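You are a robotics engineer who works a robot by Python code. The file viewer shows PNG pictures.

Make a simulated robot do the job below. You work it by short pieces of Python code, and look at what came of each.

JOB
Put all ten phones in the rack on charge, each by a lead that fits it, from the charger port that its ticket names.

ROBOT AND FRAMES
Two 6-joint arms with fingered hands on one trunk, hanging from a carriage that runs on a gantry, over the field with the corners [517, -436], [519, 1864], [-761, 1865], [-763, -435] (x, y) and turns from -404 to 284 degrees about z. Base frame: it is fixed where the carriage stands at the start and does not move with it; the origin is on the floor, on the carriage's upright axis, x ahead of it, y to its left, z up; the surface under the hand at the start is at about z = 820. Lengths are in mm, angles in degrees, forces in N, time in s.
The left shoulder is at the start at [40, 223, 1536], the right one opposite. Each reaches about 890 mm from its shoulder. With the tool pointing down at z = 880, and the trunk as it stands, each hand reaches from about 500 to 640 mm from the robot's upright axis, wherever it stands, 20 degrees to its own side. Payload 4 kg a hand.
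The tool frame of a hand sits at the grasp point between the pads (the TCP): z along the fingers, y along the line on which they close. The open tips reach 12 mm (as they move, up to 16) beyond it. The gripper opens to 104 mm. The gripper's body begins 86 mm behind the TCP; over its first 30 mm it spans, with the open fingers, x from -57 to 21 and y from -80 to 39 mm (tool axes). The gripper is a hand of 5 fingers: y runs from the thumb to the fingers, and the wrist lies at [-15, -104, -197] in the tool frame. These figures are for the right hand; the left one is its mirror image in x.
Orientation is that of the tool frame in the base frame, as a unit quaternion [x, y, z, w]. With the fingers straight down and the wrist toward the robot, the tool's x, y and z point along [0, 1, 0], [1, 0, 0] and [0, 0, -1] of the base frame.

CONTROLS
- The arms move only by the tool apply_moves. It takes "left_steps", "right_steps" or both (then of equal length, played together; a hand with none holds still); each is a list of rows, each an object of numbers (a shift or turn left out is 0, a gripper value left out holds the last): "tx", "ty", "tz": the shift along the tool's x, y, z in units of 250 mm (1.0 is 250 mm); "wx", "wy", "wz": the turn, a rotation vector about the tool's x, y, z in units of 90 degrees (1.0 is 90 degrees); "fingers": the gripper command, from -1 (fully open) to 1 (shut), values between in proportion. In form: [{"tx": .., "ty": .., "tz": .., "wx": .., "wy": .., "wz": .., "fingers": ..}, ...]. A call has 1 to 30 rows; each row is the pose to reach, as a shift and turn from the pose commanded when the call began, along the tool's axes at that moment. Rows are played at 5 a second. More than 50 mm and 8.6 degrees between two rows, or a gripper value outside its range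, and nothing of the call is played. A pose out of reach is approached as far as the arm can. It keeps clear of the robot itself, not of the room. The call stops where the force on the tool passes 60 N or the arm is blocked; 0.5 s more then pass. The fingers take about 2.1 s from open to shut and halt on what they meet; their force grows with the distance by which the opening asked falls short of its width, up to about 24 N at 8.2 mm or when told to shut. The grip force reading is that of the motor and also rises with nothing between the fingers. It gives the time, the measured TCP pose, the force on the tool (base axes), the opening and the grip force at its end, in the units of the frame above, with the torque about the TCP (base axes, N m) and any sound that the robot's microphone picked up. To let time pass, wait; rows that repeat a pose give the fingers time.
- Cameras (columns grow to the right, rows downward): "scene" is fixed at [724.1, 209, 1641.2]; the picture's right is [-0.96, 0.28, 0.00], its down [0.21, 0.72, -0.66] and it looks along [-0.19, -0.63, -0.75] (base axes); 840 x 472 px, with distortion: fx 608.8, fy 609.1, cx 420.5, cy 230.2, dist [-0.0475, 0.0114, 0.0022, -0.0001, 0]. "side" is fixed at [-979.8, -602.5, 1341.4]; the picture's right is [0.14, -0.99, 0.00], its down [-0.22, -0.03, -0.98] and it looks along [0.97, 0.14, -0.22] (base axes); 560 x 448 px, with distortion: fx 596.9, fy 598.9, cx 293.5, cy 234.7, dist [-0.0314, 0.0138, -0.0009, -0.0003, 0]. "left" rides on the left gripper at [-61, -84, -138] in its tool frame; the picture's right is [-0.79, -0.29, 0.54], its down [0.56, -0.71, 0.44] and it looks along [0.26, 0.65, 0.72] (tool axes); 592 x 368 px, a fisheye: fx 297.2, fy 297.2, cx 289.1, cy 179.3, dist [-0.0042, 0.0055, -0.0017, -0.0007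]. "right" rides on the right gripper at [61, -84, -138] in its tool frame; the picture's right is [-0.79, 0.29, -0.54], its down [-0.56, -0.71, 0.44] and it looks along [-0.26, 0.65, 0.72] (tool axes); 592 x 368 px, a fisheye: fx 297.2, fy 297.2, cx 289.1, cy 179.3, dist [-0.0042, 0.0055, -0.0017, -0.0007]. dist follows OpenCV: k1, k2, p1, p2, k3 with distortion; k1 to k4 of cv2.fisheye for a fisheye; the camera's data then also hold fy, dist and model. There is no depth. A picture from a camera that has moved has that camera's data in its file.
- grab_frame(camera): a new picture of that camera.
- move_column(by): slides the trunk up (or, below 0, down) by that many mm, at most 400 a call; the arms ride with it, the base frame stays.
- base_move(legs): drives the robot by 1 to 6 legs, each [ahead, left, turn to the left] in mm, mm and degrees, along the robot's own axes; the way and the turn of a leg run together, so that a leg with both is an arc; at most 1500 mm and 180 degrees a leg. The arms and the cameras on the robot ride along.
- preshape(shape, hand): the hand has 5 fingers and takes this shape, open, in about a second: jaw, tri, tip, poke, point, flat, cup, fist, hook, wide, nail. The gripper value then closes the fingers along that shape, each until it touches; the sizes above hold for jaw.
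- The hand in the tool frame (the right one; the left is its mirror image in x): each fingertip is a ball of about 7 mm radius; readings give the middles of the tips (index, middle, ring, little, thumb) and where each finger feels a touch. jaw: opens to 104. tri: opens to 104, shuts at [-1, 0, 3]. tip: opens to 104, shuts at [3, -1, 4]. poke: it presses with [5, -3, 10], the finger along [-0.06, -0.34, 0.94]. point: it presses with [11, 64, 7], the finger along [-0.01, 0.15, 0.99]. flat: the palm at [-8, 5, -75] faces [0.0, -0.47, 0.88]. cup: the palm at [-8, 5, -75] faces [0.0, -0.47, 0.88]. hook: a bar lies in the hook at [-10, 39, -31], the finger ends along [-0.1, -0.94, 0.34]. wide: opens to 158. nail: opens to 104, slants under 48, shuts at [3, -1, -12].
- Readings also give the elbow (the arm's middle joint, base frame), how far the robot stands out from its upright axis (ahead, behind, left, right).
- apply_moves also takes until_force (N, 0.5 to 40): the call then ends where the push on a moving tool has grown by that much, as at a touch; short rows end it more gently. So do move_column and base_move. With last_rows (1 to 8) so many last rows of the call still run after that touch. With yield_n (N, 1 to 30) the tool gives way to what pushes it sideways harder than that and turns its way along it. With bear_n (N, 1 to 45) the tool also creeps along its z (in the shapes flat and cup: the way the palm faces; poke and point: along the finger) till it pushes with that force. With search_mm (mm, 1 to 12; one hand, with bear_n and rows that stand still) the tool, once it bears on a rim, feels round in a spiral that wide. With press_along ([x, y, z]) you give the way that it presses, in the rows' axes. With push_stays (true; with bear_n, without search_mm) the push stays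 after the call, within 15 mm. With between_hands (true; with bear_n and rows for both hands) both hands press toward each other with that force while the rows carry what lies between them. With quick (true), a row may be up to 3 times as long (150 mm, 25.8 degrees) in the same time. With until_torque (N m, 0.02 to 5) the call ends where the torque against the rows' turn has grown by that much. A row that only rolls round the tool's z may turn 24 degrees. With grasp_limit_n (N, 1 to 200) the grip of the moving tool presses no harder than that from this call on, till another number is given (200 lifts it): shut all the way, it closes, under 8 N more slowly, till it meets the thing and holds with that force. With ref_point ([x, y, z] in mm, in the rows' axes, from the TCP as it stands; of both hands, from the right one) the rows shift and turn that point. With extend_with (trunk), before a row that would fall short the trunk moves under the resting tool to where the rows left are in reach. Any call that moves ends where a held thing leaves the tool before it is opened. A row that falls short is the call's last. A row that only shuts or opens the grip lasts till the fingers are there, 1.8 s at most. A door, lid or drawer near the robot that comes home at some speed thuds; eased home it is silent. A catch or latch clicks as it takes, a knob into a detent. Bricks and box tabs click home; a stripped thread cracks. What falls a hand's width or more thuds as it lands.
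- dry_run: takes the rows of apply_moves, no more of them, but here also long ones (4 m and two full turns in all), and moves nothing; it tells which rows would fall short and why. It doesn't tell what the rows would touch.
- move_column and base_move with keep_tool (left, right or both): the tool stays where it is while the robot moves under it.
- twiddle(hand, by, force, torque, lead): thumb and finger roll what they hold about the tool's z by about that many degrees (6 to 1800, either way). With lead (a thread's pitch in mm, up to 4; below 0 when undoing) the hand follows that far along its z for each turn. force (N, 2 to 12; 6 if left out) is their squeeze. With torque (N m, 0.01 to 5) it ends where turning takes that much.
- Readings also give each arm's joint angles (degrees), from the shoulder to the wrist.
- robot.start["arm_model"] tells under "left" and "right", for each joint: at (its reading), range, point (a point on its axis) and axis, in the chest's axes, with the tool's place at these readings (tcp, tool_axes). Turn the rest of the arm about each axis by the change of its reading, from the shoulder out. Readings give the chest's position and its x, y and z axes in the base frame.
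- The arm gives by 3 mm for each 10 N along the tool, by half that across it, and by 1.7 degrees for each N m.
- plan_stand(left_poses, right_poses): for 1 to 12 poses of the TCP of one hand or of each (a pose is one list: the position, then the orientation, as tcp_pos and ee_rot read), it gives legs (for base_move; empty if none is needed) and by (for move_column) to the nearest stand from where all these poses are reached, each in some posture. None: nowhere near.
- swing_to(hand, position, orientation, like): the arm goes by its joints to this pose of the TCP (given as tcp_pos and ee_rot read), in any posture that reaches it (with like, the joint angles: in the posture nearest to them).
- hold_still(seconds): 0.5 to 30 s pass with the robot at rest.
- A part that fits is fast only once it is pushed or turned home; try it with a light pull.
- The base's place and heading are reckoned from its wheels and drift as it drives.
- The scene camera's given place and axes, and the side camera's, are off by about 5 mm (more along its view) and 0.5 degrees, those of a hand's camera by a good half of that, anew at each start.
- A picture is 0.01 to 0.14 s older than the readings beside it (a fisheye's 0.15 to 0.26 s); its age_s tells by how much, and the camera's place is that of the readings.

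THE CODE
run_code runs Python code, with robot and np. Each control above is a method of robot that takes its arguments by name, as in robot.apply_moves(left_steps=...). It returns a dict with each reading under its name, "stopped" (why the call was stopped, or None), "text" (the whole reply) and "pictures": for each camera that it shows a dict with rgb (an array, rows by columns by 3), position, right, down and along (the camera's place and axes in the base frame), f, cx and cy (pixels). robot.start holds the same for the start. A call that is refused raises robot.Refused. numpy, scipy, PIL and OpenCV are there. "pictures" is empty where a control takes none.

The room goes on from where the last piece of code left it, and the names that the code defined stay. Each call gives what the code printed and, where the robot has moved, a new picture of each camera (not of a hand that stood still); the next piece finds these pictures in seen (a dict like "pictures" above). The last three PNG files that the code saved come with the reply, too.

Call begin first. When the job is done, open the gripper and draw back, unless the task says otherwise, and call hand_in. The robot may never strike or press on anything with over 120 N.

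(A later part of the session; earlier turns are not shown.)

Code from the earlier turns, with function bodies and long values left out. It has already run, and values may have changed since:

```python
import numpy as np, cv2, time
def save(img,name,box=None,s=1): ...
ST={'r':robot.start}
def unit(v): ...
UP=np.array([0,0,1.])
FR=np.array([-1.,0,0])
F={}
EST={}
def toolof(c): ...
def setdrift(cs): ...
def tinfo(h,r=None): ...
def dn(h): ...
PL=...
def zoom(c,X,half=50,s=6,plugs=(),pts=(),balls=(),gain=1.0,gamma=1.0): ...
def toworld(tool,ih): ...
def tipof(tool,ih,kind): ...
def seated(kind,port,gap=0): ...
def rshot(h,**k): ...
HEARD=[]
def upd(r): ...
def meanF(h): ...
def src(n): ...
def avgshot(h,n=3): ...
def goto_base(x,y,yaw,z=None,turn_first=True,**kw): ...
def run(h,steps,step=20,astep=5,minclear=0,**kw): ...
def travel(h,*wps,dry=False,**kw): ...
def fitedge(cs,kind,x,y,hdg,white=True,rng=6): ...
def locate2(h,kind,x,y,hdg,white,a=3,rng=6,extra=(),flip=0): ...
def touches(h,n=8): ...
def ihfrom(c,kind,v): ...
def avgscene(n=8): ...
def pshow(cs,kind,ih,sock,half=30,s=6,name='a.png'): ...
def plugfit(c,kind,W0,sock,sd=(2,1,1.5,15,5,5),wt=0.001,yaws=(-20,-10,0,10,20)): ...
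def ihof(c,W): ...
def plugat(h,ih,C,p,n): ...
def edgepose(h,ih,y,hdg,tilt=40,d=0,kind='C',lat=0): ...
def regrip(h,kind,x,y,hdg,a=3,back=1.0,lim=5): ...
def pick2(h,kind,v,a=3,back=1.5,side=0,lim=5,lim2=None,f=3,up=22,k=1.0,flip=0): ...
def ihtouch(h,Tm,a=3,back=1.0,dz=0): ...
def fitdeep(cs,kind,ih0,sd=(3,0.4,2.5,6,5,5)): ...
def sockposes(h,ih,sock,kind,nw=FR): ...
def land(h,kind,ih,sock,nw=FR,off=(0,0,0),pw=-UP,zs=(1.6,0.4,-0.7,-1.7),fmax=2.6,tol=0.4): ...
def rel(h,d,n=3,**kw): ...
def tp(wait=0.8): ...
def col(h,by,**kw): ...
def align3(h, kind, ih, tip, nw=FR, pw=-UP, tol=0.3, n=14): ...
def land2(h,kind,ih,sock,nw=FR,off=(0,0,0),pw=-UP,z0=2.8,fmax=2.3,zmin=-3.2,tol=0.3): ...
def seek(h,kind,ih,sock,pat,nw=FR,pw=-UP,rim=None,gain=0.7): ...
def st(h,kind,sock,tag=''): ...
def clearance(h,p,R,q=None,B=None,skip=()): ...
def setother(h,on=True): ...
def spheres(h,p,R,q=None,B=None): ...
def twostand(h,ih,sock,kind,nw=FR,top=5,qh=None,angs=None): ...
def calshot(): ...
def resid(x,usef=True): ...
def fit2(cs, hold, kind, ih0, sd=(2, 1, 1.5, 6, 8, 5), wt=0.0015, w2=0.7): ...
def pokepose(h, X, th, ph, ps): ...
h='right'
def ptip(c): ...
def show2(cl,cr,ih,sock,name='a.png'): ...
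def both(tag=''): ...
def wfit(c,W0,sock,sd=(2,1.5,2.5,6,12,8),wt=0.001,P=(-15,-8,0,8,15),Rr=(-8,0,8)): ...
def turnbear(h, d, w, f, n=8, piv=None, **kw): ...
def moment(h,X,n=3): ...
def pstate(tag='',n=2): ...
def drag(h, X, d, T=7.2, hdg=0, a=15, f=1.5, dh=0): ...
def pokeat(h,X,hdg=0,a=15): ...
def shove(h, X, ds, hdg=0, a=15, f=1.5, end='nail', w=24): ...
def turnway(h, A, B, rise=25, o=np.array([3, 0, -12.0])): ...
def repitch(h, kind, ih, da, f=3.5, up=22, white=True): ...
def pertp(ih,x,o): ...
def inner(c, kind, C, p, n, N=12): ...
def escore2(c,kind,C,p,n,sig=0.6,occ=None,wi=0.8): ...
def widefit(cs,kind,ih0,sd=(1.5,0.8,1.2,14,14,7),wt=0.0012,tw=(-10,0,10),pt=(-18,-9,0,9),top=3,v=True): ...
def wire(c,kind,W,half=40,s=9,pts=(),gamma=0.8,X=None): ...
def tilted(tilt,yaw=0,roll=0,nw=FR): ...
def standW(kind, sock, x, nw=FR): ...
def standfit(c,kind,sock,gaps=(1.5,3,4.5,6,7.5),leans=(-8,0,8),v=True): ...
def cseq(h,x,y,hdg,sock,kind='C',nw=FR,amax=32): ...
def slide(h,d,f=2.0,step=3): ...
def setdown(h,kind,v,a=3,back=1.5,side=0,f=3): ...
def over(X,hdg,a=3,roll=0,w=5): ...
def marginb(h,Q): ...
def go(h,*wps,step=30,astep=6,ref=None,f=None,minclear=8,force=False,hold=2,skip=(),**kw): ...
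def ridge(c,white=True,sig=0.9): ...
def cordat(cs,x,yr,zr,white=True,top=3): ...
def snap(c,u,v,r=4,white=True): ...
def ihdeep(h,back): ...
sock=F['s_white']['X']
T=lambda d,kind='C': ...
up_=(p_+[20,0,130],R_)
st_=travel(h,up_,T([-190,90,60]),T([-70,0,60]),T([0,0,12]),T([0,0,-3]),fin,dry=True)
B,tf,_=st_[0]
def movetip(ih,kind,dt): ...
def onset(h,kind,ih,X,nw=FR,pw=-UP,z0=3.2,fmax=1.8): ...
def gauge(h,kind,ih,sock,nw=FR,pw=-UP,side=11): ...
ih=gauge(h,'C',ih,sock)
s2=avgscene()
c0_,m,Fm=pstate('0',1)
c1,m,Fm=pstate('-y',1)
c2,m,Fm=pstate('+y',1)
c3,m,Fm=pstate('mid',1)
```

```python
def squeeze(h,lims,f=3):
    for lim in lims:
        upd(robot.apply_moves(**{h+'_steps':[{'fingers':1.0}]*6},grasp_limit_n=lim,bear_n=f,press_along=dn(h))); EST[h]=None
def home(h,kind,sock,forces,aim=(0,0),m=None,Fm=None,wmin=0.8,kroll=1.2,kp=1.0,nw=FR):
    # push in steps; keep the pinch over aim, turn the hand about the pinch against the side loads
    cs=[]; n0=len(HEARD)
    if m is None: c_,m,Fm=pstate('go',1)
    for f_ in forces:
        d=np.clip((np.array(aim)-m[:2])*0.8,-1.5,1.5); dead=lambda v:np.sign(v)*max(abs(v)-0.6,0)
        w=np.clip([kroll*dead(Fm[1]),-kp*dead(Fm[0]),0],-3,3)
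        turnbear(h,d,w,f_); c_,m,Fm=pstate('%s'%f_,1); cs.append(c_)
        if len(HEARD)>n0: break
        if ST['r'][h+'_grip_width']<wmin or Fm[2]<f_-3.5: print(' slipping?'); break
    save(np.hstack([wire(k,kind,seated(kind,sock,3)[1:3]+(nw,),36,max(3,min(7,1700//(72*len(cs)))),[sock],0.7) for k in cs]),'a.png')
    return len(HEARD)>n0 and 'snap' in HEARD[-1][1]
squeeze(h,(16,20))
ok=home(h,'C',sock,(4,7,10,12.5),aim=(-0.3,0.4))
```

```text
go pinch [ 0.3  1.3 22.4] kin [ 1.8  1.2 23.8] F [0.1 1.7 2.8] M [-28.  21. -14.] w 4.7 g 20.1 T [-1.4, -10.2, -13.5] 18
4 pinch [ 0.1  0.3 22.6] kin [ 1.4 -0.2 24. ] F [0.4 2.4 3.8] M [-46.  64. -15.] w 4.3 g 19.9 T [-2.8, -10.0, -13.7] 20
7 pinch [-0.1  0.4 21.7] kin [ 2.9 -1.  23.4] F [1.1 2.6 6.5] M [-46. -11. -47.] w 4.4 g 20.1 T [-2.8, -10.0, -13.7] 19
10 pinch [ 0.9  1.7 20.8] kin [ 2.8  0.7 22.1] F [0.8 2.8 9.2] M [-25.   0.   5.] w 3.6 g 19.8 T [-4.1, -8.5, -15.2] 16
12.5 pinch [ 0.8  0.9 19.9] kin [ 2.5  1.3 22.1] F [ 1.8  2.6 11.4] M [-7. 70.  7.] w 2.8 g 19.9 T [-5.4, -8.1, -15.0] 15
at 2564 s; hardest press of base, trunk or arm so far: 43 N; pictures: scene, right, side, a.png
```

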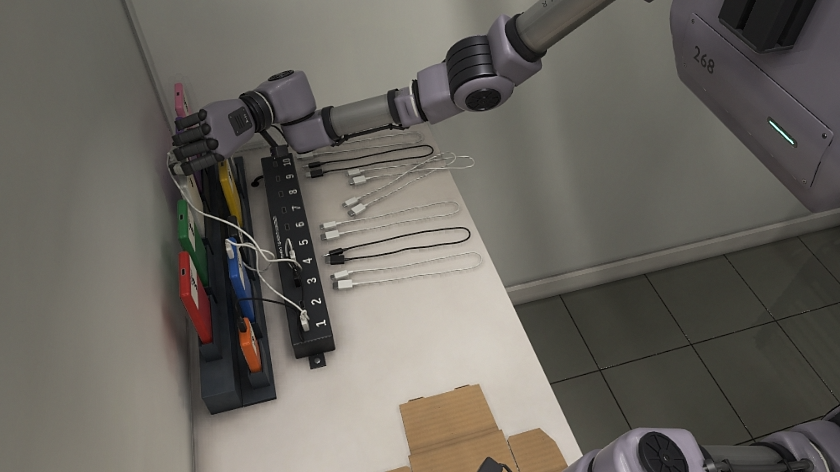

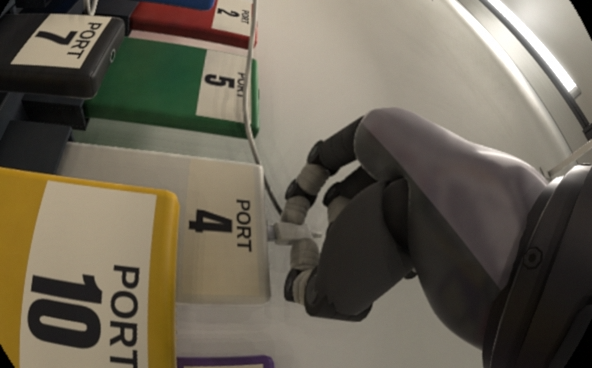

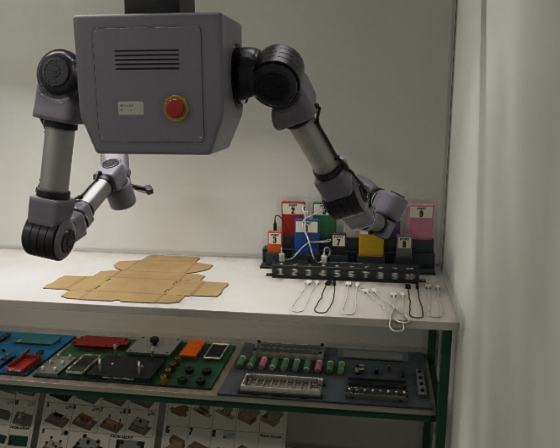

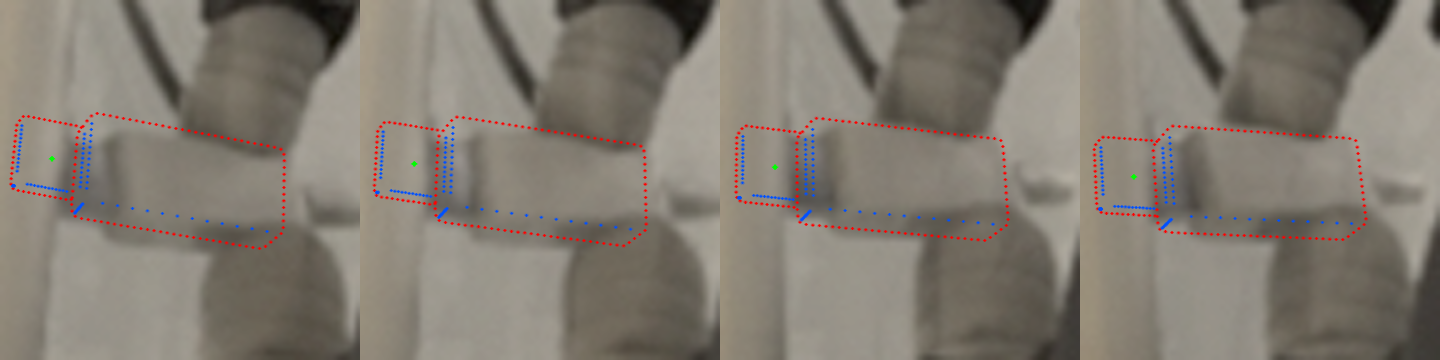

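```python
for n in ['home','pstate','turnbear','squeeze','release','rootgo','toppush','meanF','moment','land2']:
    print(src(n)); print()
pstate()
```

```text
#309 def home(h,kind,sock,forces,aim=(0,0),m=None,Fm=None,wmin=0.8,kroll=1.2,kp=1.0,nw=FR):
    # push in steps; keep the pinch over aim, turn the hand about the pinch against the side loads
    cs=[]; n0=len(HEARD)
    if m is None: c_,m,Fm=pstate('go',1)
    for f_ in forces:
        d=np.clip((np.array(aim)-m[:2])*0.8,-1.5,1.5); dead=lambda v:np.sign(v)*max(abs(v)-0.6,0)
        w=np.clip([kroll*dead(Fm[1]),-kp*dead(Fm[0]),0],-3,3)
        turnbear(h,d,w,f_); c_,m,Fm=pstate('%s'%f_,1); cs.append(c_)
        if len(HEARD)>n0: break
        if ST['r'][h+'_grip_width']<wmin or Fm[2]<f_-3.5: print(' slipping?'); break
    save(np.hstack([wire(k,kind,seated(kind,sock,3)[1:3]+(nw,),36,max(3,min(7,1700//(72*len(cs)))),[sock],0.7) for k in cs]),'a.png')
    return len(HEARD)>n0 and 'snap' in HEARD[-1][1]


#245 def pstate(tag='',n=2):
    M=moment(h,sock,n); Fm=meanF(h); c_=rshot(h,wait=0); m=np.mean(c_['tips'],0)-sock; p,R=mpose(h); t_=np.array(c_['ft']); m2=p+R@(t_[0]+t_[4])/2-sock
    print(tag,'pinch',np.round(m,1),'kin',np.round(m2,1),'F',np.round(Fm,1),'M',np.round(M),'w',ST['r'][h+'_grip_width'],'g',ST['r'][h+'_grip_force'],'T',ST['r'][h+'_fingertips'][4],c_['n']); return c_,m,Fm


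#233 def turnbear(h,d,w,f,n=8,piv=None,**kw):
    # shift by d and turn by w (base axes, degrees) about the pinch, while bearing down with f
    p,R=pose(h); t_=np.array(ST['r'][h+'_fingertips']); o=(t_[0]+t_[4])/2 if piv is None else R.T@(piv-p); rows=[]
    for k in range(n):
        s_=min(1,(k+1)/(n/2)); t=R.T@np.array([d[0],d[1],0.])*s_/250; w_=R.T@np.array(w,float)*s_/90
        rows.append(dict(tx=float(t[0]),ty=float(t[1]),tz=float(t[2]),wx=float(w_[0]),wy=float(w_[1]),wz=float(w_[2])))
    r=upd(robot.apply_moves(**{h+'_steps':rows},bear_n=f,press_along=dn(h),ref_point=[float(x) for x in o],**kw)); EST[h]=None; return r


#309 def squeeze(h,lims,f=3):
    for lim in lims:
        upd(robot.apply_moves(**{h+'_steps':[{'fingers':1.0}]*6},grasp_limit_n=lim,bear_n=f,press_along=dn(h))); EST[h]=None


#93 def release(h,w=22,up=3.5,back=45,lift=25):
    EST[h]=None; p,R=pose(h); go(h,(p+[0,0,up],R),step=1.5,minclear=-14)
    for k in range(3):
        fingers(h,fw(w),3); t=np.array(ST['r'][h+'_fingertips'])
        if t[0,1]-t[4,1]>w+10.5: break
    else: tinfo(h); raise RuntimeError('fingers did not open')
    tinfo(h); p,R=pose(h); d=unit([R[0,2],R[1,2],0])
    r=go(h,(p-d*22+[0,0,5],R),step=4,minclear=-14,until_force=4)
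    if r['stopped']: raise RuntimeError('caught on the way back')
    go(h,(p-d*back+[0,0,lift],R),step=8,minclear=-14)


#122 def rootgo(h,kind,sock,gap,nw=FR,a=55,off=(0,0,0),w=20,upto=14):
    X=sock+[0,0,gap+PL[kind]['L']+9.5]+np.array(off); zt=unit(-nw+[0,0,-0.6])
    if SHAPE[h]!='tip':
        g=gpose(h,X,-UP,nw,a,5); go(h,(g[0]+nw*80+[0,0,50],g[1]),minclear=-8); shape(h,'tip',w)
    else: fingers(h,fw(w),2)
    g=gpose(h,X,-UP,nw,a,5)
    go(h,(g[0]-zt*50,g[1]),minclear=-3); c0=rshot(h); r=go(h,(g[0]-zt*upto,g[1]),step=5,minclear=-3,until_force=3); c=rshot(h)
    if r['stopped']: print('touched on the way',rest(r))
    return [c0,c]


#88 def toppush(h,kind,sock,gap,nw=FR,a=55,forces=(5,10,14,17,20),lim=8,off=(0,0,0)):
    # the tips close round the cord just above the plug and bear on its rear shoulders
    W=PL[kind]['W']; top=gap+PL[kind]['L']; o=gframe(h,5)[0]
    g=gpose(h,sock+[0,0,top+9.5]+np.array(off),-UP,nw,a,5)
    go(h,g,step=5,astep=4,ref=o,minclear=-6); c=rshot(h); go(h,g,minclear=-6)
    fingers(h,1.0,4,grasp_limit_n=lim); c0=rshot(h); tinfo(h); print('  tips',np.mean(c0['tips'],0)-sock,c0['n'])
    ok=pushnull(h,forces); c1=rshot(h); print('  tips',np.mean(c1['tips'],0)-sock,'snap',ok)
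    for c in (c0,c1): c['W']=seated(kind,sock,0)
    return ok,[c0,c1]


#87 def meanF(h):
    r=ST['r']; return np.array(r.get(h+'_mean force',r[h+'_contact_force']),float)


#240 def moment(h,X,n=3):
    Ms=[]
    for i in range(n):
        r=upd(robot.hold_still(seconds=0.5)); Fm=meanF(h); Ms.append(np.array(r[h+'_moment'])*1000+np.cross(pose(h)[0]-X,Fm))
    return np.mean(Ms,0)


#196 def land2(h,kind,ih,sock,nw=FR,off=(0,0,0),pw=-UP,z0=2.8,fmax=2.3,zmin=-3.2,tol=0.3):
    c,e,es=align3(h,kind,ih,sock+np.array(off,float)+[0,0,z0],nw,pw,tol); F0=meanF(h); z=e[2]+z0; log=[]; tot=0
    for i in range(7):
        by=-(z+0.2) if i==0 else -0.9; col(h,by); tot+=by; c=rshot(h,wait=0.7); e=tipof(toolof(c),ih,kind)-sock; Fm=meanF(h)-F0; z=e[2]; log.append((np.round(e,1).tolist(),np.round(Fm,1).tolist()))
        if Fm[2]>fmax or z<zmin: break
    d=z+(Fm[2]-2.5)/1.4; print(' land',np.round(off,1)[:2],len(es),log,'d',round(d,1)); return c,e,d,tot


 pinch [ 0.8  0.9 20. ] kin [ 2.5  1.3 22.1] F [ 1.8  2.8 11.5] M [-15.  53.   1.] w 2.8 g 20.3 T [-5.4, -8.1, -15.0] 15
at 2565 s; hardest press of base, trunk or arm so far: 43 N; pictures: scene, side
```

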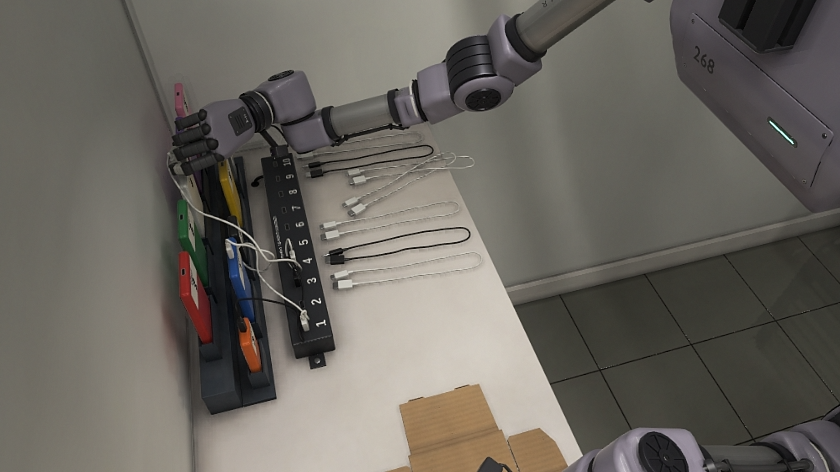

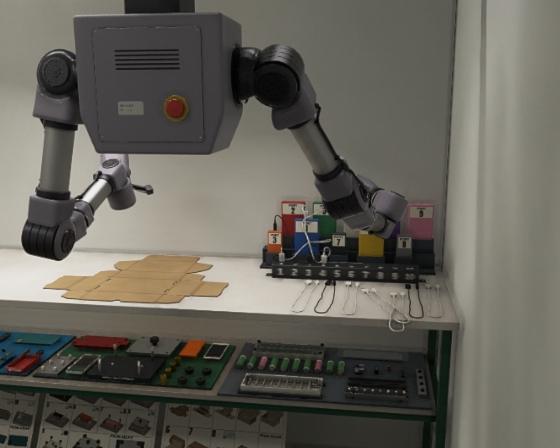

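```python
for n in ['go','pose','mpose','lift','col','bear','shiftbear','gpose','gpose2','over','portseq2','cseq','tilted','locate2','pick2','shove','pokeat','ihdeep','ihfrom','widefit','align3','gauge','travel','plan','run','ready','turnway','pushnull','seated','wire','rshot']:
    try: print(src(n)); print()
    except Exception as e: print(n,e)
```

```text
; c=shot(h)
    go(h,(g[0]+[0,0,5],g[1]),step=3,minclear=-5); bear(h,f,10); c1=tshot(h); print(' tips',c1['tips'],c1['n'])
    if np.mean(c1['tips'],0)[2]>831: print('NOT DOWN'); return None,[c1]
    upd(robot.apply_moves(**{h+'_steps':[{'fingers':1.0}]*5},bear_n=f,press_along=dn(h),grasp_limit_n=lim)); EST[h]=None
    if lim2: upd(robot.apply_moves(**{h+'_steps':[{'fingers':1.0}]*6},bear_n=f,press_along=dn(h),grasp_limit_n=lim2)); EST[h]=None
    c2=tshot(h)
    if ST['r'][h+'_grip_width']<2: print('NOTHING HELD'); return None,[c1,c2]
    vv,s_=fitflat([c2],kind,*v,None,rng=3); ih0=ihfrom(c2,kind,vv)
    lift(h,up,5); c3=tshot(h); x_,s_=fithand([c3],kind,ih0,True,sd=(2,1.5,1,5,4,5)); print(' in hand',x_,round(s_,2)); ih=pert(ih0,x_); print(' ',ih)
    return ih,[c1,c2,c3]


#259 def shove(h,X,ds,hdg=0,a=15,f=1.5,end='nail',w=24):
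    # one fingertip down on the table at X, then along the shifts ds
    if SHAPE[h]!='poke': upd(robot.preshape(shape='poke',hand=h)); SHAPE[h]='poke'; fingers(h,1.0,2)
    g=pokeat(h,[X[0],X[1],TZ+8.0],hdg,a)
    go(h,(g[0]+[0,0,35],g[1]),minclear=-2); c=rshot(h); go(h,(g[0]+[0,0,11],g[1]),minclear=-2); c=rshot(h); go(h,(g[0]+[0,0,3],g[1]),step=3,minclear=-6)
    bear(h,f,10); c1=rshot(h); print(' on',np.round(ptip(c1),1),meanF(h),c1['n'])
    for d in ds:
        R=pose(h)[1]; n=min(28,max(3,int(np.linalg.norm(d)/4))); rows=[]
        for k in list(range(1,n+1))+[n,n]:
            t=R.T@np.array([d[0],d[1],0.])*k/n/250; rows.append(dict(tx=float(t[0]),ty=float(t[1]),tz=float(t[2])))
        upd(robot.apply_moves(**{h+'_steps':rows},bear_n=f,press_along=dn(h))); EST[h]=None
    c2=rshot(h); print(' at',np.round(ptip(c2),1),meanF(h)); lift(h,12,4); lift(h,33,11)
    if end: shape(h,end,w)
    return [c1,c2]


#259 def pokeat(h,X,hdg=0,a=15):
    with asshape(h,'tip'): R=gpose2(h,X,hd(hdg),UP,a,0)[1]
    return np.array(X,float)-R@np.array([5.3*(1 if h=='right' else -1),-2.4,2.5]),R


#305 def ihdeep(h,back):
    C,p,n=IHC; m=np.array([1 if h=='right' else -1,1,1.]); return (C+p*back)*m,p*m,n*m


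#171 def ihfrom(c,kind,v):
    p,R=toolof(c); return R.T@(np.array([v[0],v[1],TZ+PL[kind]['T']/2])-p),R.T@hd(v[2]),R.T@UP


#270 def widefit(cs,kind,ih0,sd=(1.5,0.8,1.2,14,14,7),wt=0.0012,tw=(-10,0,10),pt=(-18,-9,0,9),top=3,v=True):
    h=cs[0]['hand']; tp=ST['r'][h+'_fingertips']; occ=fingerocc(cs[0],h,tp); cts=[toolcam(c) for c in cs]; sd=np.array(sd,float)
    m=(np.array(tp[0])+np.array(tp[4]))/2; o=ih0[0]+ih0[1]*((m-ih0[0])@ih0[1])
    for c in cts: grads(c,1.2); grads(c,0.9); grads(c,0.6)
    def f(x,sig): return -np.mean([escore2(c,kind,*pertp(ih0,x,o),sig,occ) for c in cts])+wt*np.sum((x/sd)**2)
    out=[]
    for p_ in pt:
        x=min([np.array([a,b,0,t,p_,r_],float) for a in (-1.5,0,1.5) for b in (-1,0,1) for t in tw for r_ in (-6,0,6)],key=lambda x:f(x,1.2)); st=np.array([.8,.6,.8,5,4,3.])
        for sig in (0.9,0.6):
            s_=minimize(f,x,args=(sig,),method='Nelder-Mead',options=dict(initial_simplex=np.vstack([x,x+np.diag(st)]),xatol=0.04,fatol=1e-5,maxfev=300)); x=s_.x; st=st*0.6
        out.append((s_.fun,x))
    out.sort(key=lambda t:t[0])
    if v: print(' wide',[(round(float(-a),3),np.round(x,1).tolist()) for a,x in out])
    return pertp(ih0,out[0][1],o)


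#196 def align3(h,kind,ih,tip,nw=FR,pw=-UP,tol=0.3,n=14):
    # the joints move in steps: retry about the mean until one landing is good
    c=rshot(h); go(h,plugtool(h,ih,tip,kind,pw,nw),step=4,minclear=-14); es=[]; bias=[]; cmd=np.zeros(3)
    for i in range(n):
        c=rshot(h,wait=0.7); e=tipof(toolof(c),ih,kind)-tip; es.append(round(float(np.linalg.norm(e[:2])),1))
        if np.linalg.norm(e[:2])<tol*(1+i/14): break
        bias.append(e-cmd); new=-np.mean(bias[-4:],0)+np.array([0,0,rng_.uniform(-0.3,0.9)]); rel(h,new-cmd,n=1); cmd=new
    return c,e,es


#307 def gauge(h,kind,ih,sock,nw=FR,pw=-UP,side=11):
    z,c=onset(h,kind,ih,sock+np.cross(nw,UP)*side*(1 if h=='right' else -1),nw,pw)
    if z is None: return ih
    t=tipof(toolof(c),ih,kind); r_=unit(t-c['position']); d=np.clip(-z/r_[2],-4,4)*r_; print(' tip is really off by',np.round(d,2),'ray',np.round(r_,2))
    return movetip(ih,kind,toolof(c)[1].T@d)


#157 def travel(h,*wps,dry=False,**kw):
    steps,q,B=plan(h,seq(pose(h),*wps,step=60,astep=15),qnow(h),Bnow())
    if not dry: run(h,steps,**kw)
    return steps


#157 def plan(h,ps,q,B,need=10,keep=12,v=True):
    # ps[0] is where the tool is; gives [(stand or None, turn first, poses)], the last posture and stand
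    steps=[]; cur=ps[0]; ps=list(ps[1:])
    while ps:
        n=len(ps); hit=None
        for m in sorted({n,max(1,3*n//4),max(1,n//2),max(1,n//4),1},reverse=True):
            o=stands(h,ps[:m],B[None],[q],v=False)
            if o and o[0][0]>=keep and np.abs(o[0][5]-q).max()<45: hit=(None,None,o[0]); break
            out=[o for o in stands(h,[cur]+ps[:m],GRID[h],[q],v=False) if o[0]>=need]
            out.sort(key=lambda o:-(min(o[0],28)-np.linalg.norm(o[1][:3]-B[:3])/80-abs(o[1][3]-B[3])/10))
            for o in out[:25]:
                (mm,q_),tf=max([(trackq(h,*cur,q,B,o[1],tf),tf) for tf in (True,False)],key=lambda r:r[0][0])
                if mm>=min(8,marginb(h,q[None])[0]-1) and np.abs(q_-o[5]).max()<5: hit=(o[1],tf,o); break
            if hit: break
        if not hit: raise RuntimeError('plan stuck, %d left, q %s'%(n,np.round(q)))
        steps.append((hit[0],hit[1],ps[:m])); cur=ps[m-1]; ps=ps[m:]; q=hit[2][6]; B=hit[2][1]
        if v: print('  stand',None if hit[0] is None else hit[0],'poses',m,'score',round(hit[2][0]),np.round(q[JI]).astype(int))
    return steps,q,B


#157 def run(h,steps,step=20,astep=5,minclear=0,**kw):
    for B,tf,ps in steps:
        if B is not None: goto_base(B[0],B[1],B[3],B[2],tf,keep_tool=h)
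        r=go(h,*ps,step=step,astep=astep,minclear=minclear,**kw)
        if r['stopped']: raise RuntimeError('stopped '+str(r['stopped']))


#68 def ready(h,poses,**k):
    B,q=choose(h,poses,**k); moved=np.abs(B-Bnow()).max()>=6; transit(h,B,q); go(h,poses[0]); c=shot(h,wide=moved,v=moved)
    if moved and c['n']>=5: setdrift([c])
    return c


#261 def turnway(h,A,B,rise=25,o=np.array([3,0,-12.])):
    # way from pose A to pose B, turning in whichever sense the arm can follow
    w=logR(B[1]@A[1].T); th=np.linalg.norm(w); best=None
    for w_ in (w,-w/th*(360-th)):
        if np.linalg.norm(w_)>260: continue
        a,b=A[0]+A[1]@o,B[0]+B[1]@o; mids=[]
        for s_ in (0.25,0.5,0.75):
            R=rv(w_*s_)@A[1]; mids.append((a+(b-a)*s_+[0,0,rise*np.sin(np.pi*s_)]-R@o,R))
        k=check(h,path(h,A,*mids,B,astep=5,step=20),v=False); sc=(k['bad'] is None and k['jump']<40)*100+k['margin']
        print('  turn',round(np.linalg.norm(w_)),k)
        if best is None or sc>best[0]: best=(sc,mids,k)
    return best[1]


#87 def pushnull(h,forces,k=0.55,rows=8,**kw):
    n0=len(HEARD)
    for fN in forces:
        upd(robot.hold_still(seconds=0.6)); Fm=meanF(h); d=np.clip(k*Fm,-1.8,1.8); d[2]=0; R=pose(h)[1]; t=R.T@d/250
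        if len(HEARD)>n0: break
        print('  F',Fm,'-> push',fN)
        upd(robot.apply_moves(**{h+'_steps':[dict(tx=float(t[0]),ty=float(t[1]),tz=float(t[2]))]*rows},bear_n=fN,press_along=dn(h),**kw)); EST[h]=None
        if len(HEARD)>n0: break
    upd(robot.hold_still(seconds=0.6)); tinfo(h); return len(HEARD)>n0


#47 def seated(kind,port,gap=0): return (kind,port+[0,0,PL[kind]['L']/2+gap],-UP,FR)


#270 def wire(c,kind,W,half=40,s=9,pts=(),gamma=0.8,X=None):
    X=W[0] if X is None else X; im=zoom(c,X,half,s,[(kind,*W)],pts,gamma=gamma); u,v=np.round(proj(c,X)).astype(int)
    for q in inner(c,kind,*W)[0]: cv2.circle(im,tuple(np.round(((q-[u-half,v-half]+.5)*s-.5)*16).astype(int).tolist()),14,(0,80,255),-1,cv2.LINE_AA,4)
    return im


#80 def rshot(h,**k):
    c=shot(h,**k)
    if c['n']<2:
        c2,n=register(c,wide=True)
        if n>=3: c=c2; c['n']=n
    if c['n']>=2: EST[h]=toolof(c)
    c['tips']=tipsw(h,c); c['ft']=ST['r'][h+'_fingertips']; return c
at 2565 s; hardest press of base, trunk or arm so far: 43 N; pictures: none, as the robot has not moved
```

```python
for n in ['go','pose','mpose','lift','col','bear','shiftbear','gpose','gpose2','gframe','over','portseq2','cseq','tilted','locate2','pick2']:
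    try: print(src(n))
    except Exception as e: print(n,e)
```

```text
#295 def go(h,*wps,step=30,astep=6,ref=None,f=None,minclear=8,force=False,hold=2,skip=(),**kw):
    ps=path(h,*wps,step=step,astep=astep,ref=ref); o=check(h,ps,v=False,skip=skip)
    c0=clearance(h,*pose(h),qnow(h),Bnow(),skip)[0]
    if not force and (o['bad'] or o['clear'][0]<min(minclear,c0-0.5) or o['jump']>45): raise RuntimeError('path refused %s'%o)
    ps=ps+[ps[-1]]*hold
    r=play(h,ps,f,**kw); p,R=mpose(h)
    e=np.linalg.norm(p-ps[-1][0]); ea=np.linalg.norm(logR(R.T@ps[-1][1])); short=[l for l in r['text'].split('\n') if 'out of reach' in l]
    if short or (not r['stopped'] and (e>15 or ea>4)): EST[h]=None; raise RuntimeError('fell short by %.1f %.1f %s'%(e,ea,short))
    return r

#19 def pose(h,r=None):
    if r is None and EST.get(h) is not None: return EST[h][0].copy(),EST[h][1].copy()
    return mpose(h,r)

#19 def mpose(h,r=None):
    p,R=rawpose(h,r); return DR['R']@p+DR['t'],DR['R']@R

#117 def lift(h,dz,step=2):
    p,R=pose(h); go(h,(p+[0,0,dz],R),step=step,minclear=-14)

#196 def col(h,by,**kw):
    r=upd(robot.move_column(by=float(by),**kw)); EST[h]=None; return r

#106 def bear(h,f,rows=6,**kw):
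    r=upd(robot.apply_moves(**{h+'_steps':[{}]*rows},bear_n=f,press_along=dn(h),**kw)); EST[h]=None; return r

#124 def shiftbear(h,d,f,n=8,**kw):
    R=pose(h)[1]; rows=[]
    for k in range(n):
        t=R.T@np.array([d[0],d[1],0.])*min(1,(k+1)/(n/2))/250; rows.append(dict(tx=float(t[0]),ty=float(t[1]),tz=float(t[2])))
    r=upd(robot.apply_moves(**{h+'_steps':rows},bear_n=f,press_along=dn(h),**kw)); EST[h]=None; return r

#19 def gpose(h,C,p,n,a=45,w=16):
    p=unit(p); n=unit(np.array(n,float)-p*(p@np.array(n,float)))
    z=p*np.sin(np.radians(a))-n*np.cos(np.radians(a)); y=np.cross(p,n) if h=='right' else np.cross(n,p)
    o,G=gframe(h,w); R=frameYZ(y,z)@G.T
    return np.array(C,float)-R@o,R

#143 def gpose2(h,C,p,n,a=0,w=10.6,k=1.0):
    # as gpose, but (k=1) the tool's own z, not the line of the tips, sets the roll
    p=unit(p); n=unit(np.array(n,float)-p*(p@np.array(n,float)))
    z=p*np.sin(np.radians(a))-n*np.cos(np.radians(a)); y=np.cross(p,n) if h=='right' else np.cross(n,p)
    I,T=tips(h,w); d=I-T; d[2]*=(1-k); yy=unit(d); zz=unit(np.array([0,0,1.])-yy*yy[2]); G=np.stack([np.cross(yy,zz),yy,zz],1); R=frameYZ(y,z)@G.T
    return np.array(C,float)-R@((I+T)/2),R

#19 def gframe(h,w):
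    I,T=tips(h,w); y=unit(I-T); z=unit(np.array([0,0,1.])-y*y[2]); return (I+T)/2,np.stack([np.cross(y,z),y,z],1)

#292 def over(X,hdg,a=3,roll=0,w=5):
    g=gpose2(h,X,hd(hdg),UP,a,w); Q=rv(hd(hdg)*roll*(1 if h=='right' else -1)); X=np.array(X,float); return X+Q@(g[0]-X),Q@g[1]

#98 def portseq2(h,x,y,hdg,port,a=22):
    hv,g=hover(h,x,y,hdg,a,dz=110); i1=gpose(h,port+[-55,0,75],-UP,FR,a,15.4); i2=gpose(h,port+[0,0,14],-UP,FR,a,15.4)
    up=(g[0]+[0,0,70],g[1]); r1=gpose(h,port+[-60,0,85],-UP,FR,55,15.4); r2=gpose(h,port+[0,0,32],-UP,FR,55,15.4)
    return seq(hv,g,up,i1,i2,i1,r1,r2)

#286 def cseq(h,x,y,hdg,sock,kind='C',nw=FR,amax=32):
    with asshape(h,'nail'):
        W=PL[kind]['W']; g=gpose2(h,(x,y,828),hd(hdg),UP,3,W); hv=(g[0]-22*hd(hdg)+[0,0,110],g[1]); up=(g[0]+[0,0,110],g[1])
        i1=gpose(h,sock+70*nw+[0,0,65],-UP,nw,3,W); i2=gpose(h,sock+[0,0,24],-UP,nw,-3,W); i3=gpose(h,sock+[0,0,15],-UP,nw,amax,W); i4=(i3[0]+60*nw+[0,0,30],i3[1])
    return seq(hv,g,up),seq(i1,i2,i3,i4)

#271 def tilted(tilt,yaw=0,roll=0,nw=FR):
    R=rv([0,0,yaw])@rv(np.cross(nw,UP)*tilt)@rv(-nw*roll); return R@(-UP),R@nw

#169 def locate2(h,kind,x,y,hdg,white,a=3,rng=6,extra=(),flip=0):
    g=gpose2(h,(x,y,828),hd(hdg+flip),UP,a,PL[kind]['W']); go(h,(g[0]-22*hd(hdg+flip)+[0,0,38],g[1]),minclear=0); c=rshot(h)
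    if c['n']<2: EST[h]=toolof(c)
    v,sc=fitflat([c]+list(extra),kind,x,y,hdg,white,rng=rng); print('flat',v,round(sc,3),'n',c['n']); c['W']=(kind,np.array([v[0],v[1],TZ+PL[kind]['T']/2]),hd(v[2]),UP)
    return v,c

#189 def pick2(h,kind,v,a=3,back=1.5,side=0,lim=5,lim2=None,f=3,up=22,k=1.0,flip=0):
    p_=hd(v[2]); W=PL[kind]['W']; g=gpose2(h,np.array([v[0],v[1],828.0])-back*p_+side*np.cross(UP,p_),hd(v[2]+flip),UP,a,W,k)
    go(h,(g[0]+[0,0,22],g[1]),minclear=-2); go(h,(g[0]+[0,0,10],g[1]),minclear=-2); c=shot(h)
    go(h,(g[0]+[0,0,5],g[1]),step=3,minclear=-5); bear(h,f,10); c1=tshot(h); print(' tips',c1['tips'],c1['n'])
    if np.mean(c1['tips'],0)[2]>831: print('NOT DOWN'); return None,[c1]
    upd(robot.apply_moves(**{h+'_steps':[{'fingers':1.0}]*5},bear_n=f,press_along=dn(h),grasp_limit_n=lim)); EST[h]=None
    if lim2: upd(robot.apply_moves(**{h+'_steps':[{'fingers':1.0}]*6},bear_n=f,press_along=dn(h),grasp_limit_n=lim2)); EST[h]=None
    c2=tshot(h)
    if ST['r'][h+'_grip_width']<2: print('NOTHING HELD'); return None,[c1,c2]
    vv,s_=fitflat([c2],kind,*v,None,rng=3); ih0=ihfrom(c2,kind,vv)
    lift(h,up,5); c3=tshot(h); x_,s_=fithand([c3],kind,ih0,True,sd=(2,1.5,1,5,4,5)); print(' in hand',x_,round(s_,2)); ih=pert(ih0,x_); print(' ',ih)
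    return ih,[c1,c2,c3]
at 2565 s; hardest press of base, trunk or arm so far: 43 N; pictures: none, as the robot has not moved
```

```python
turnbear(h,(-0.8,-0.3),(1.5,0,0),4); c,m,Fm=pstate('eased',2)
save(np.hstack([wire(c,'C',seated('C',sock,3)[1:3]+(FR,),50,8,[sock],0.7),zoom(c,sock+[0,0,12],50,8,gamma=0.7)]),'a.png')
```

```text
eased pinch [-2.2 -0.3 21.8] kin [ 0.1 -0.8 23.1] F [1.2 1.9 4. ] M [-12.   5.  23.] w 2.8 g 20.6 T [-5.4, -8.1, -15.0] 14
at 2568 s; hardest press of base, trunk or arm so far: 43 N; pictures: scene, right, side, a.png
```

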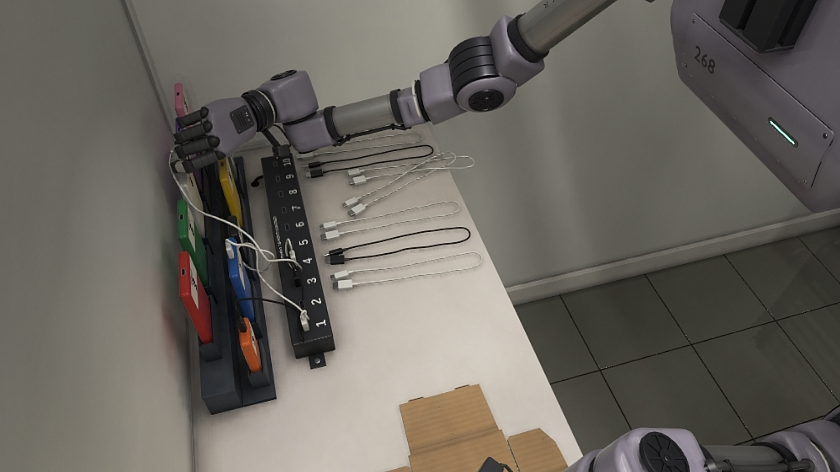

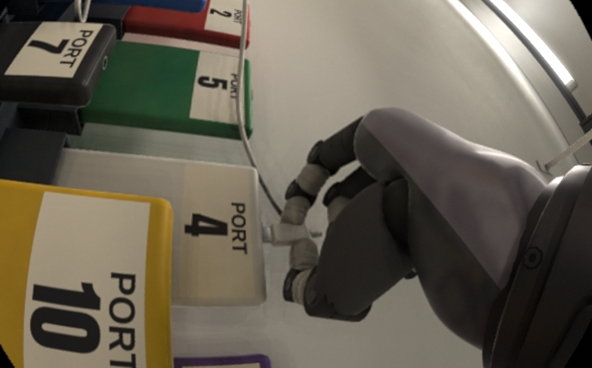

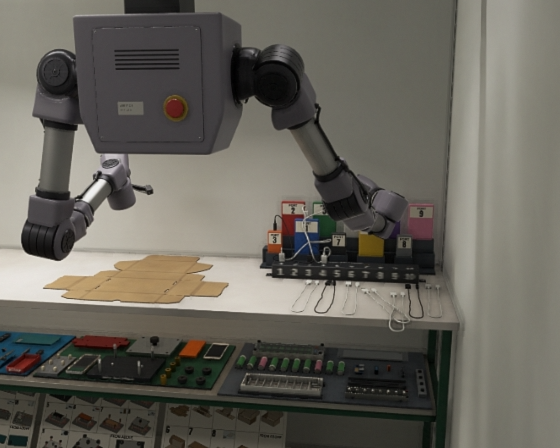

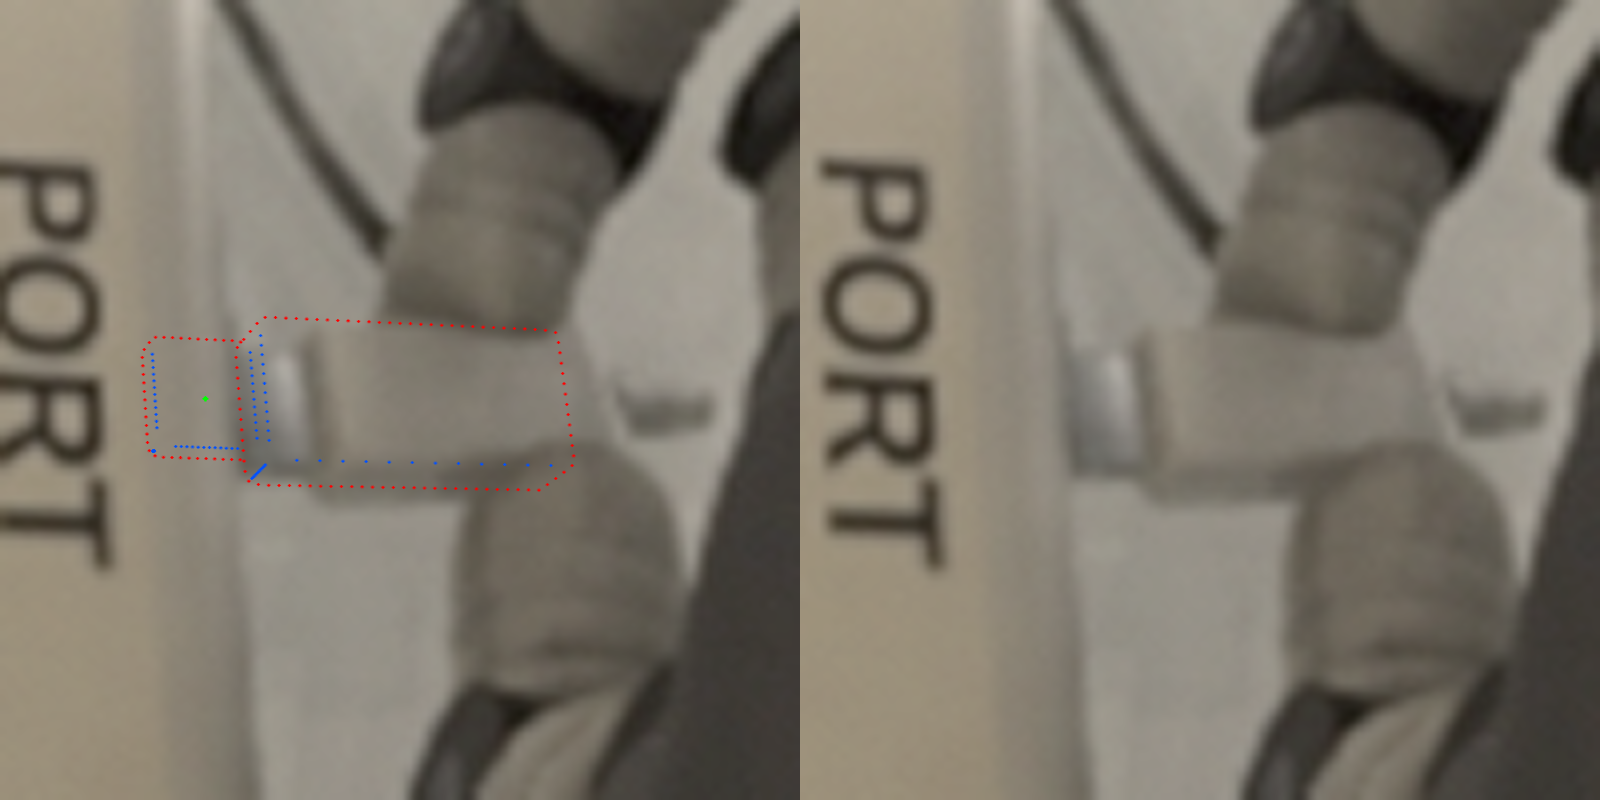

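```python
for n in ['gapfit','standfit','onset','pertp','pert','toworld','plugtool','tipof','shot','avgshot','zoom']:
    try: print(src(n))
    except Exception as e: print(n,e)
print(F['s_white']); print(HEARD[-5:]); print(ih)
W=toworld(toolof(c),ih) if 'toworld' in globals() else None
print(W, tipof(toolof(c),ih,'C')-sock, c['position']-sock)
```

```text
#47 def gapfit(c,kind,port,white=None):
    gs=np.arange(-1,12,0.25); s_=[escore(c,kind,*seated(kind,port,g)[1:],0.6,white,occ=lambda pts:np.linalg.norm(pts-proj(c,port+[0,0,-4]),axis=1)<0) for g in gs]; return gs[int(np.argmax(s_))]

#280 def standfit(c,kind,sock,gaps=(1.5,3,4.5,6,7.5),leans=(-8,0,8),v=True):
    h=c['hand']; occf=fingerocc(c,h,c['ft']); e_=sock+[-36 if kind=='A' else -4.5,0,0] if c['position'][2]<sock[2] else sock+[-2,0,0]
    u0=proj(c,e_+[0,0,0.8]); d=unit(proj(c,e_+[0,5,0.8])-proj(c,e_+[0,-5,0.8])); e=np.array([-d[1],d[0]]); e*=np.sign(e@(proj(c,sock+[0,0,14])-u0))
    occ=lambda pts:occf(pts)|((pts-u0)@e<0); sd=np.array([10,10,6,6,0.5,0.6])
    f=lambda x,sig:-escore2(c,kind,*standW(kind,sock,x),sig,occ)+0.002*np.sum(((x-[4,0,0,0,0,0])/sd)**2)
    out=[]
    for l_ in leans:
        x=min([np.array([g,l_,ly,t,0,0.]) for g in gaps for ly in (-5,0,5) for t in (-6,0,6)],key=lambda x:f(x,0.9)); st=np.array([.8,4,3,4,.4,.4])
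        for sig in (0.9,0.6):
            s_=minimize(f,x,args=(sig,),method='Nelder-Mead',options=dict(initial_simplex=np.vstack([x,x+np.diag(st)]),xatol=0.04,fatol=1e-5,maxfev=250)); x=s_.x; st=st*0.6
        out.append((s_.fun,x))
    out.sort(key=lambda t:t[0])
    if v: print(' stand gap,leanx,leany,twist',[(round(float(-a),3),np.round(x,1).tolist()) for a,x in out])
    c['W']=standW(kind,sock,out[0][1]); return out[0][1]

#307 def onset(h,kind,ih,X,nw=FR,pw=-UP,z0=3.2,fmax=1.8):
    c,e,es=align3(h,kind,ih,X+[0,0,z0],nw,pw,0.9); upd(robot.hold_still(seconds=1.5)); F0=meanF(h); z=e[2]+z0; log=[]; tot=0
    for i in range(10):
        by=-0.8; col(h,by); tot+=by; c=rshot(h,wait=1.0); e=tipof(toolof(c),ih,kind)-X; Fz=(meanF(h)-F0)[2]; log.append((round(float(e[2]),2),round(float(Fz),2)))
        if Fz>fmax or e[2]<-3.5: break
    pts=[(z_,f_) for z_,f_ in log if f_>0.55]; z=np.mean([z_+0.42*f_ for z_,f_ in pts]) if pts else None
    print(' onset',log,'->',None if z is None else round(z,2)); col(h,-tot); return z,c

#268 def pertp(ih,x,o):
    C,p,n=ih; s_=np.cross(n,p); M=np.stack([p,s_,n],1); R=rv(M@x[3:6]); return o+R@(C-o)+M@x[:3],R@p,R@n

#35 def pert(ih,x):
    C,p,n=ih; s=np.cross(n,p); M=np.stack([p,s,n],1); R=rv(M@x[3:6]); return C+M@x[:3],R@p,R@n

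#35 def toworld(tool,ih): p,R=tool; return p+R@ih[0],R@ih[1],R@ih[2]

#39 def plugtool(h,ih,tip,kind,pw=-UP,nw=FR):
    # tool pose that puts the held plug's tip end at tip, axis pw, face nw
    C,p,n=ih; M=np.stack([p,np.cross(n,p),n],1); pw=unit(pw); nw=unit(nw-pw*(pw@nw)); W_=np.stack([pw,np.cross(nw,pw),nw],1); R=W_@M.T
    return np.array(tip,float)-R@(C+p*(PL[kind]['L']/2+PL[kind]['l'])),R

#39 def tipof(tool,ih,kind): C,p,n=toworld(tool,ih); return C+p*(PL[kind]['L']/2+PL[kind]['l'])

#19 def shot(h,wait=0.8,reg=True,wide=False,v=False,setest=True):
    if wait: upd(robot.hold_still(seconds=wait))
    c=dict(robot.grab_frame(camera=h)['pictures'][h])
    if h not in ('left','right'): return corr(c,DL[h]) if h in DL else c
    c['hand']=h; c['raw']=(c['position'].copy(),camR(c)); c['tp'],c['tR']=rawpose(h)
    c=corr(c,DL[h]); c['cal']=(c['position'].copy(),camR(c)); c=setcam(c,DR['R']@c['position']+DR['t'],DR['R']@camR(c)); c['n']=0
    if reg:
        c,n=register(c,wide,v); c['n']=n
        if n>=5 and setest: EST[h]=toolof(c)
    return c

#117 def avgshot(h,n=3):
    ims=[rshot(h)]+[shot(h,wait=0,reg=False) for i in range(n-1)]; c=ims[0]; c['rgb']=np.mean([i['rgb'].astype(float) for i in ims],0).astype(np.uint8); return c

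#29 def zoom(c,X,half=50,s=6,plugs=(),pts=(),balls=(),gain=1.0,gamma=1.0):
    u,v=np.round(proj(c,X)).astype(int); im=cv2.copyMakeBorder(c['rgb'],600,600,600,600,cv2.BORDER_CONSTANT)[v-half+600:v+half+600,u-half+600:u+half+600]
    if gamma!=1 or gain!=1: im=np.clip(255*gain*(im/255.)**gamma,0,255).astype(np.uint8)
    im=cv2.resize(im,None,fx=s,fy=s,interpolation=cv2.INTER_CUBIC); T2=lambda q:tuple(np.round(((q-[u-half,v-half]+.5)*s-.5)*16).astype(int).tolist()); T=lambda P_:T2(proj(c,P_))
    for pl in plugs:
        for q in outline(c,*pl)[0]: cv2.circle(im,T2(q),14,(255,0,0),-1,cv2.LINE_AA,4)
    for P_ in pts: cv2.circle(im,T(P_),36,(0,255,0),-1,cv2.LINE_AA,4)
    for P_ in balls: cv2.circle(im,T(P_),int(16*s*7*c['f']/np.linalg.norm(P_-c['position'])),(0,200,255),1,cv2.LINE_AA,4)
    return im

{'X': array([ 874.98, -537.  , 1024.39]), 'e1': array([ 0., -1.,  0.]), 'e2': array([-1.,  0.,  0.]), 'n': array([0., 0., 1.]), 'hw': 8, 'hh': 3.25, 'tpl': array([[0.8, 0.8, 0.8, ..., 0.8, 0.8, 0.8],
       [0.8, 0.8, 0.8, ..., 0.8, 0.8, 0.8],
       [0.8, 0.8, 0.8, ..., 0.8, 0.8, 0.8],
       ...,
       [0.8, 0.8, 0.8, ..., 0.8, 0.8, 0.8],
       [0.8, 0.8, 0.8, ..., 0.8, 0.8, 0.8],
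       [0.8, 0.8, 0.8, ..., 0.8, 0.8, 0.8]], shape=(27, 65), dtype=float32)}
[(690.6, 'heard: pop'), (973.9, 'heard: snap'), (2012.2, 'heard: snap'), (2352.8, 'heard: snap'), (2433.5, 'heard: thud')]
(array([  9.44,  -4.68, -11.61]), array([ 0.94, -0.27,  0.2 ]), array([ 0.19, -0.06, -0.98]))
(array([ 872.37, -537.61, 1036.39]), array([ 0.01,  0.17, -0.98]), array([-1.  ,  0.  , -0.01])) [-2.42  2.57 -5.97] [-142.05  -52.38  -45.77]
at 2568 s; hardest press of base, trunk or arm so far: 43 N; pictures: none, as the robot has not moved
```

```python
c=avgshot(h,4); x=standfit(c,'C',sock,gaps=(3,4.5,6,7.5),leans=(-10,0,10))
save(np.hstack([wire(c,'C',c['W'],32,12,[sock],0.7),zoom(c,c['W'][0],32,12,gamma=0.9)]),'a.png'); print(c['tips']-sock, ST['r']['right_fingertips']); print(ST['r']['text'][-900:])
```

```text
stand gap,leanx,leany,twist [(0.137, [8.1, 1.6, -2.0, 8.1, 0.3, -0.7]), (0.134, [6.3, 3.0, 1.8, -2.5, 0.1, -0.7]), (0.128, [6.2, -7.9, -6.2, 6.5, 0.2, -0.4])]
[[ -0.84   9.88  19.44]
 [ -3.53 -10.12  24.28]] [[7.2, 7.9, -11.0], [-10.2, -1.7, -59.3], [-27.2, -5.6, -65.8], [-43.3, -6.8, -69.8], [-5.4, -8.1, -15.0]]
 -100.7]
left_elbow: [209.6, 111.9, 1046.9]
right_tcp_pos: [888.9, -537.3, 1045.9]
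right_ee_rot: [0.166, 0.752, 0.154, 0.619]
right_contact_force: [2.2, 2.1, 3.8]
right_mean force: [1.14, 2.3, 4.39]
right_moment: [0.05, 0.11, -0.04]
right_grip_width: 2.8
right_grip_force: 20.0
right_shape: nail
right_fingertips: [[7.2, 7.9, -11.0], [-10.2, -1.7, -59.3], [-27.2, -5.6, -65.8], [-43.3, -6.8, -69.8], [-5.4, -8.1, -15.0]]
right_touch: [[5.1, 5.3, -12.5], -, -, -, [-2.6, -4.1, -13.9]]
right_joint angles: [26.1, 22.4, 0.0, 43.6, -48.0, 55.6, 1.6]
right_elbow: [409.8, -524.5, 1115.3]
trunk travel left (down, up): [-558.0, 242.0]
robot x, y, heading: [195.1, -173.0, 0.6]
stands out: [685.0, 94.0, 375.0, 533.0]
chest position: [198.9, -172.6, 1385.6]
chest axes: [[1.0, 0.0069, 0.0005], [-0.0069, 1.0, 0.0001], [-0.0005, -0.0001, 1.0]]
hardest press of base, trunk or arm so far: 43 N
stops so far: 1
at 2569 s; hardest press of base, trunk or arm so far: 43 N; pictures: scene, side, a.png
```

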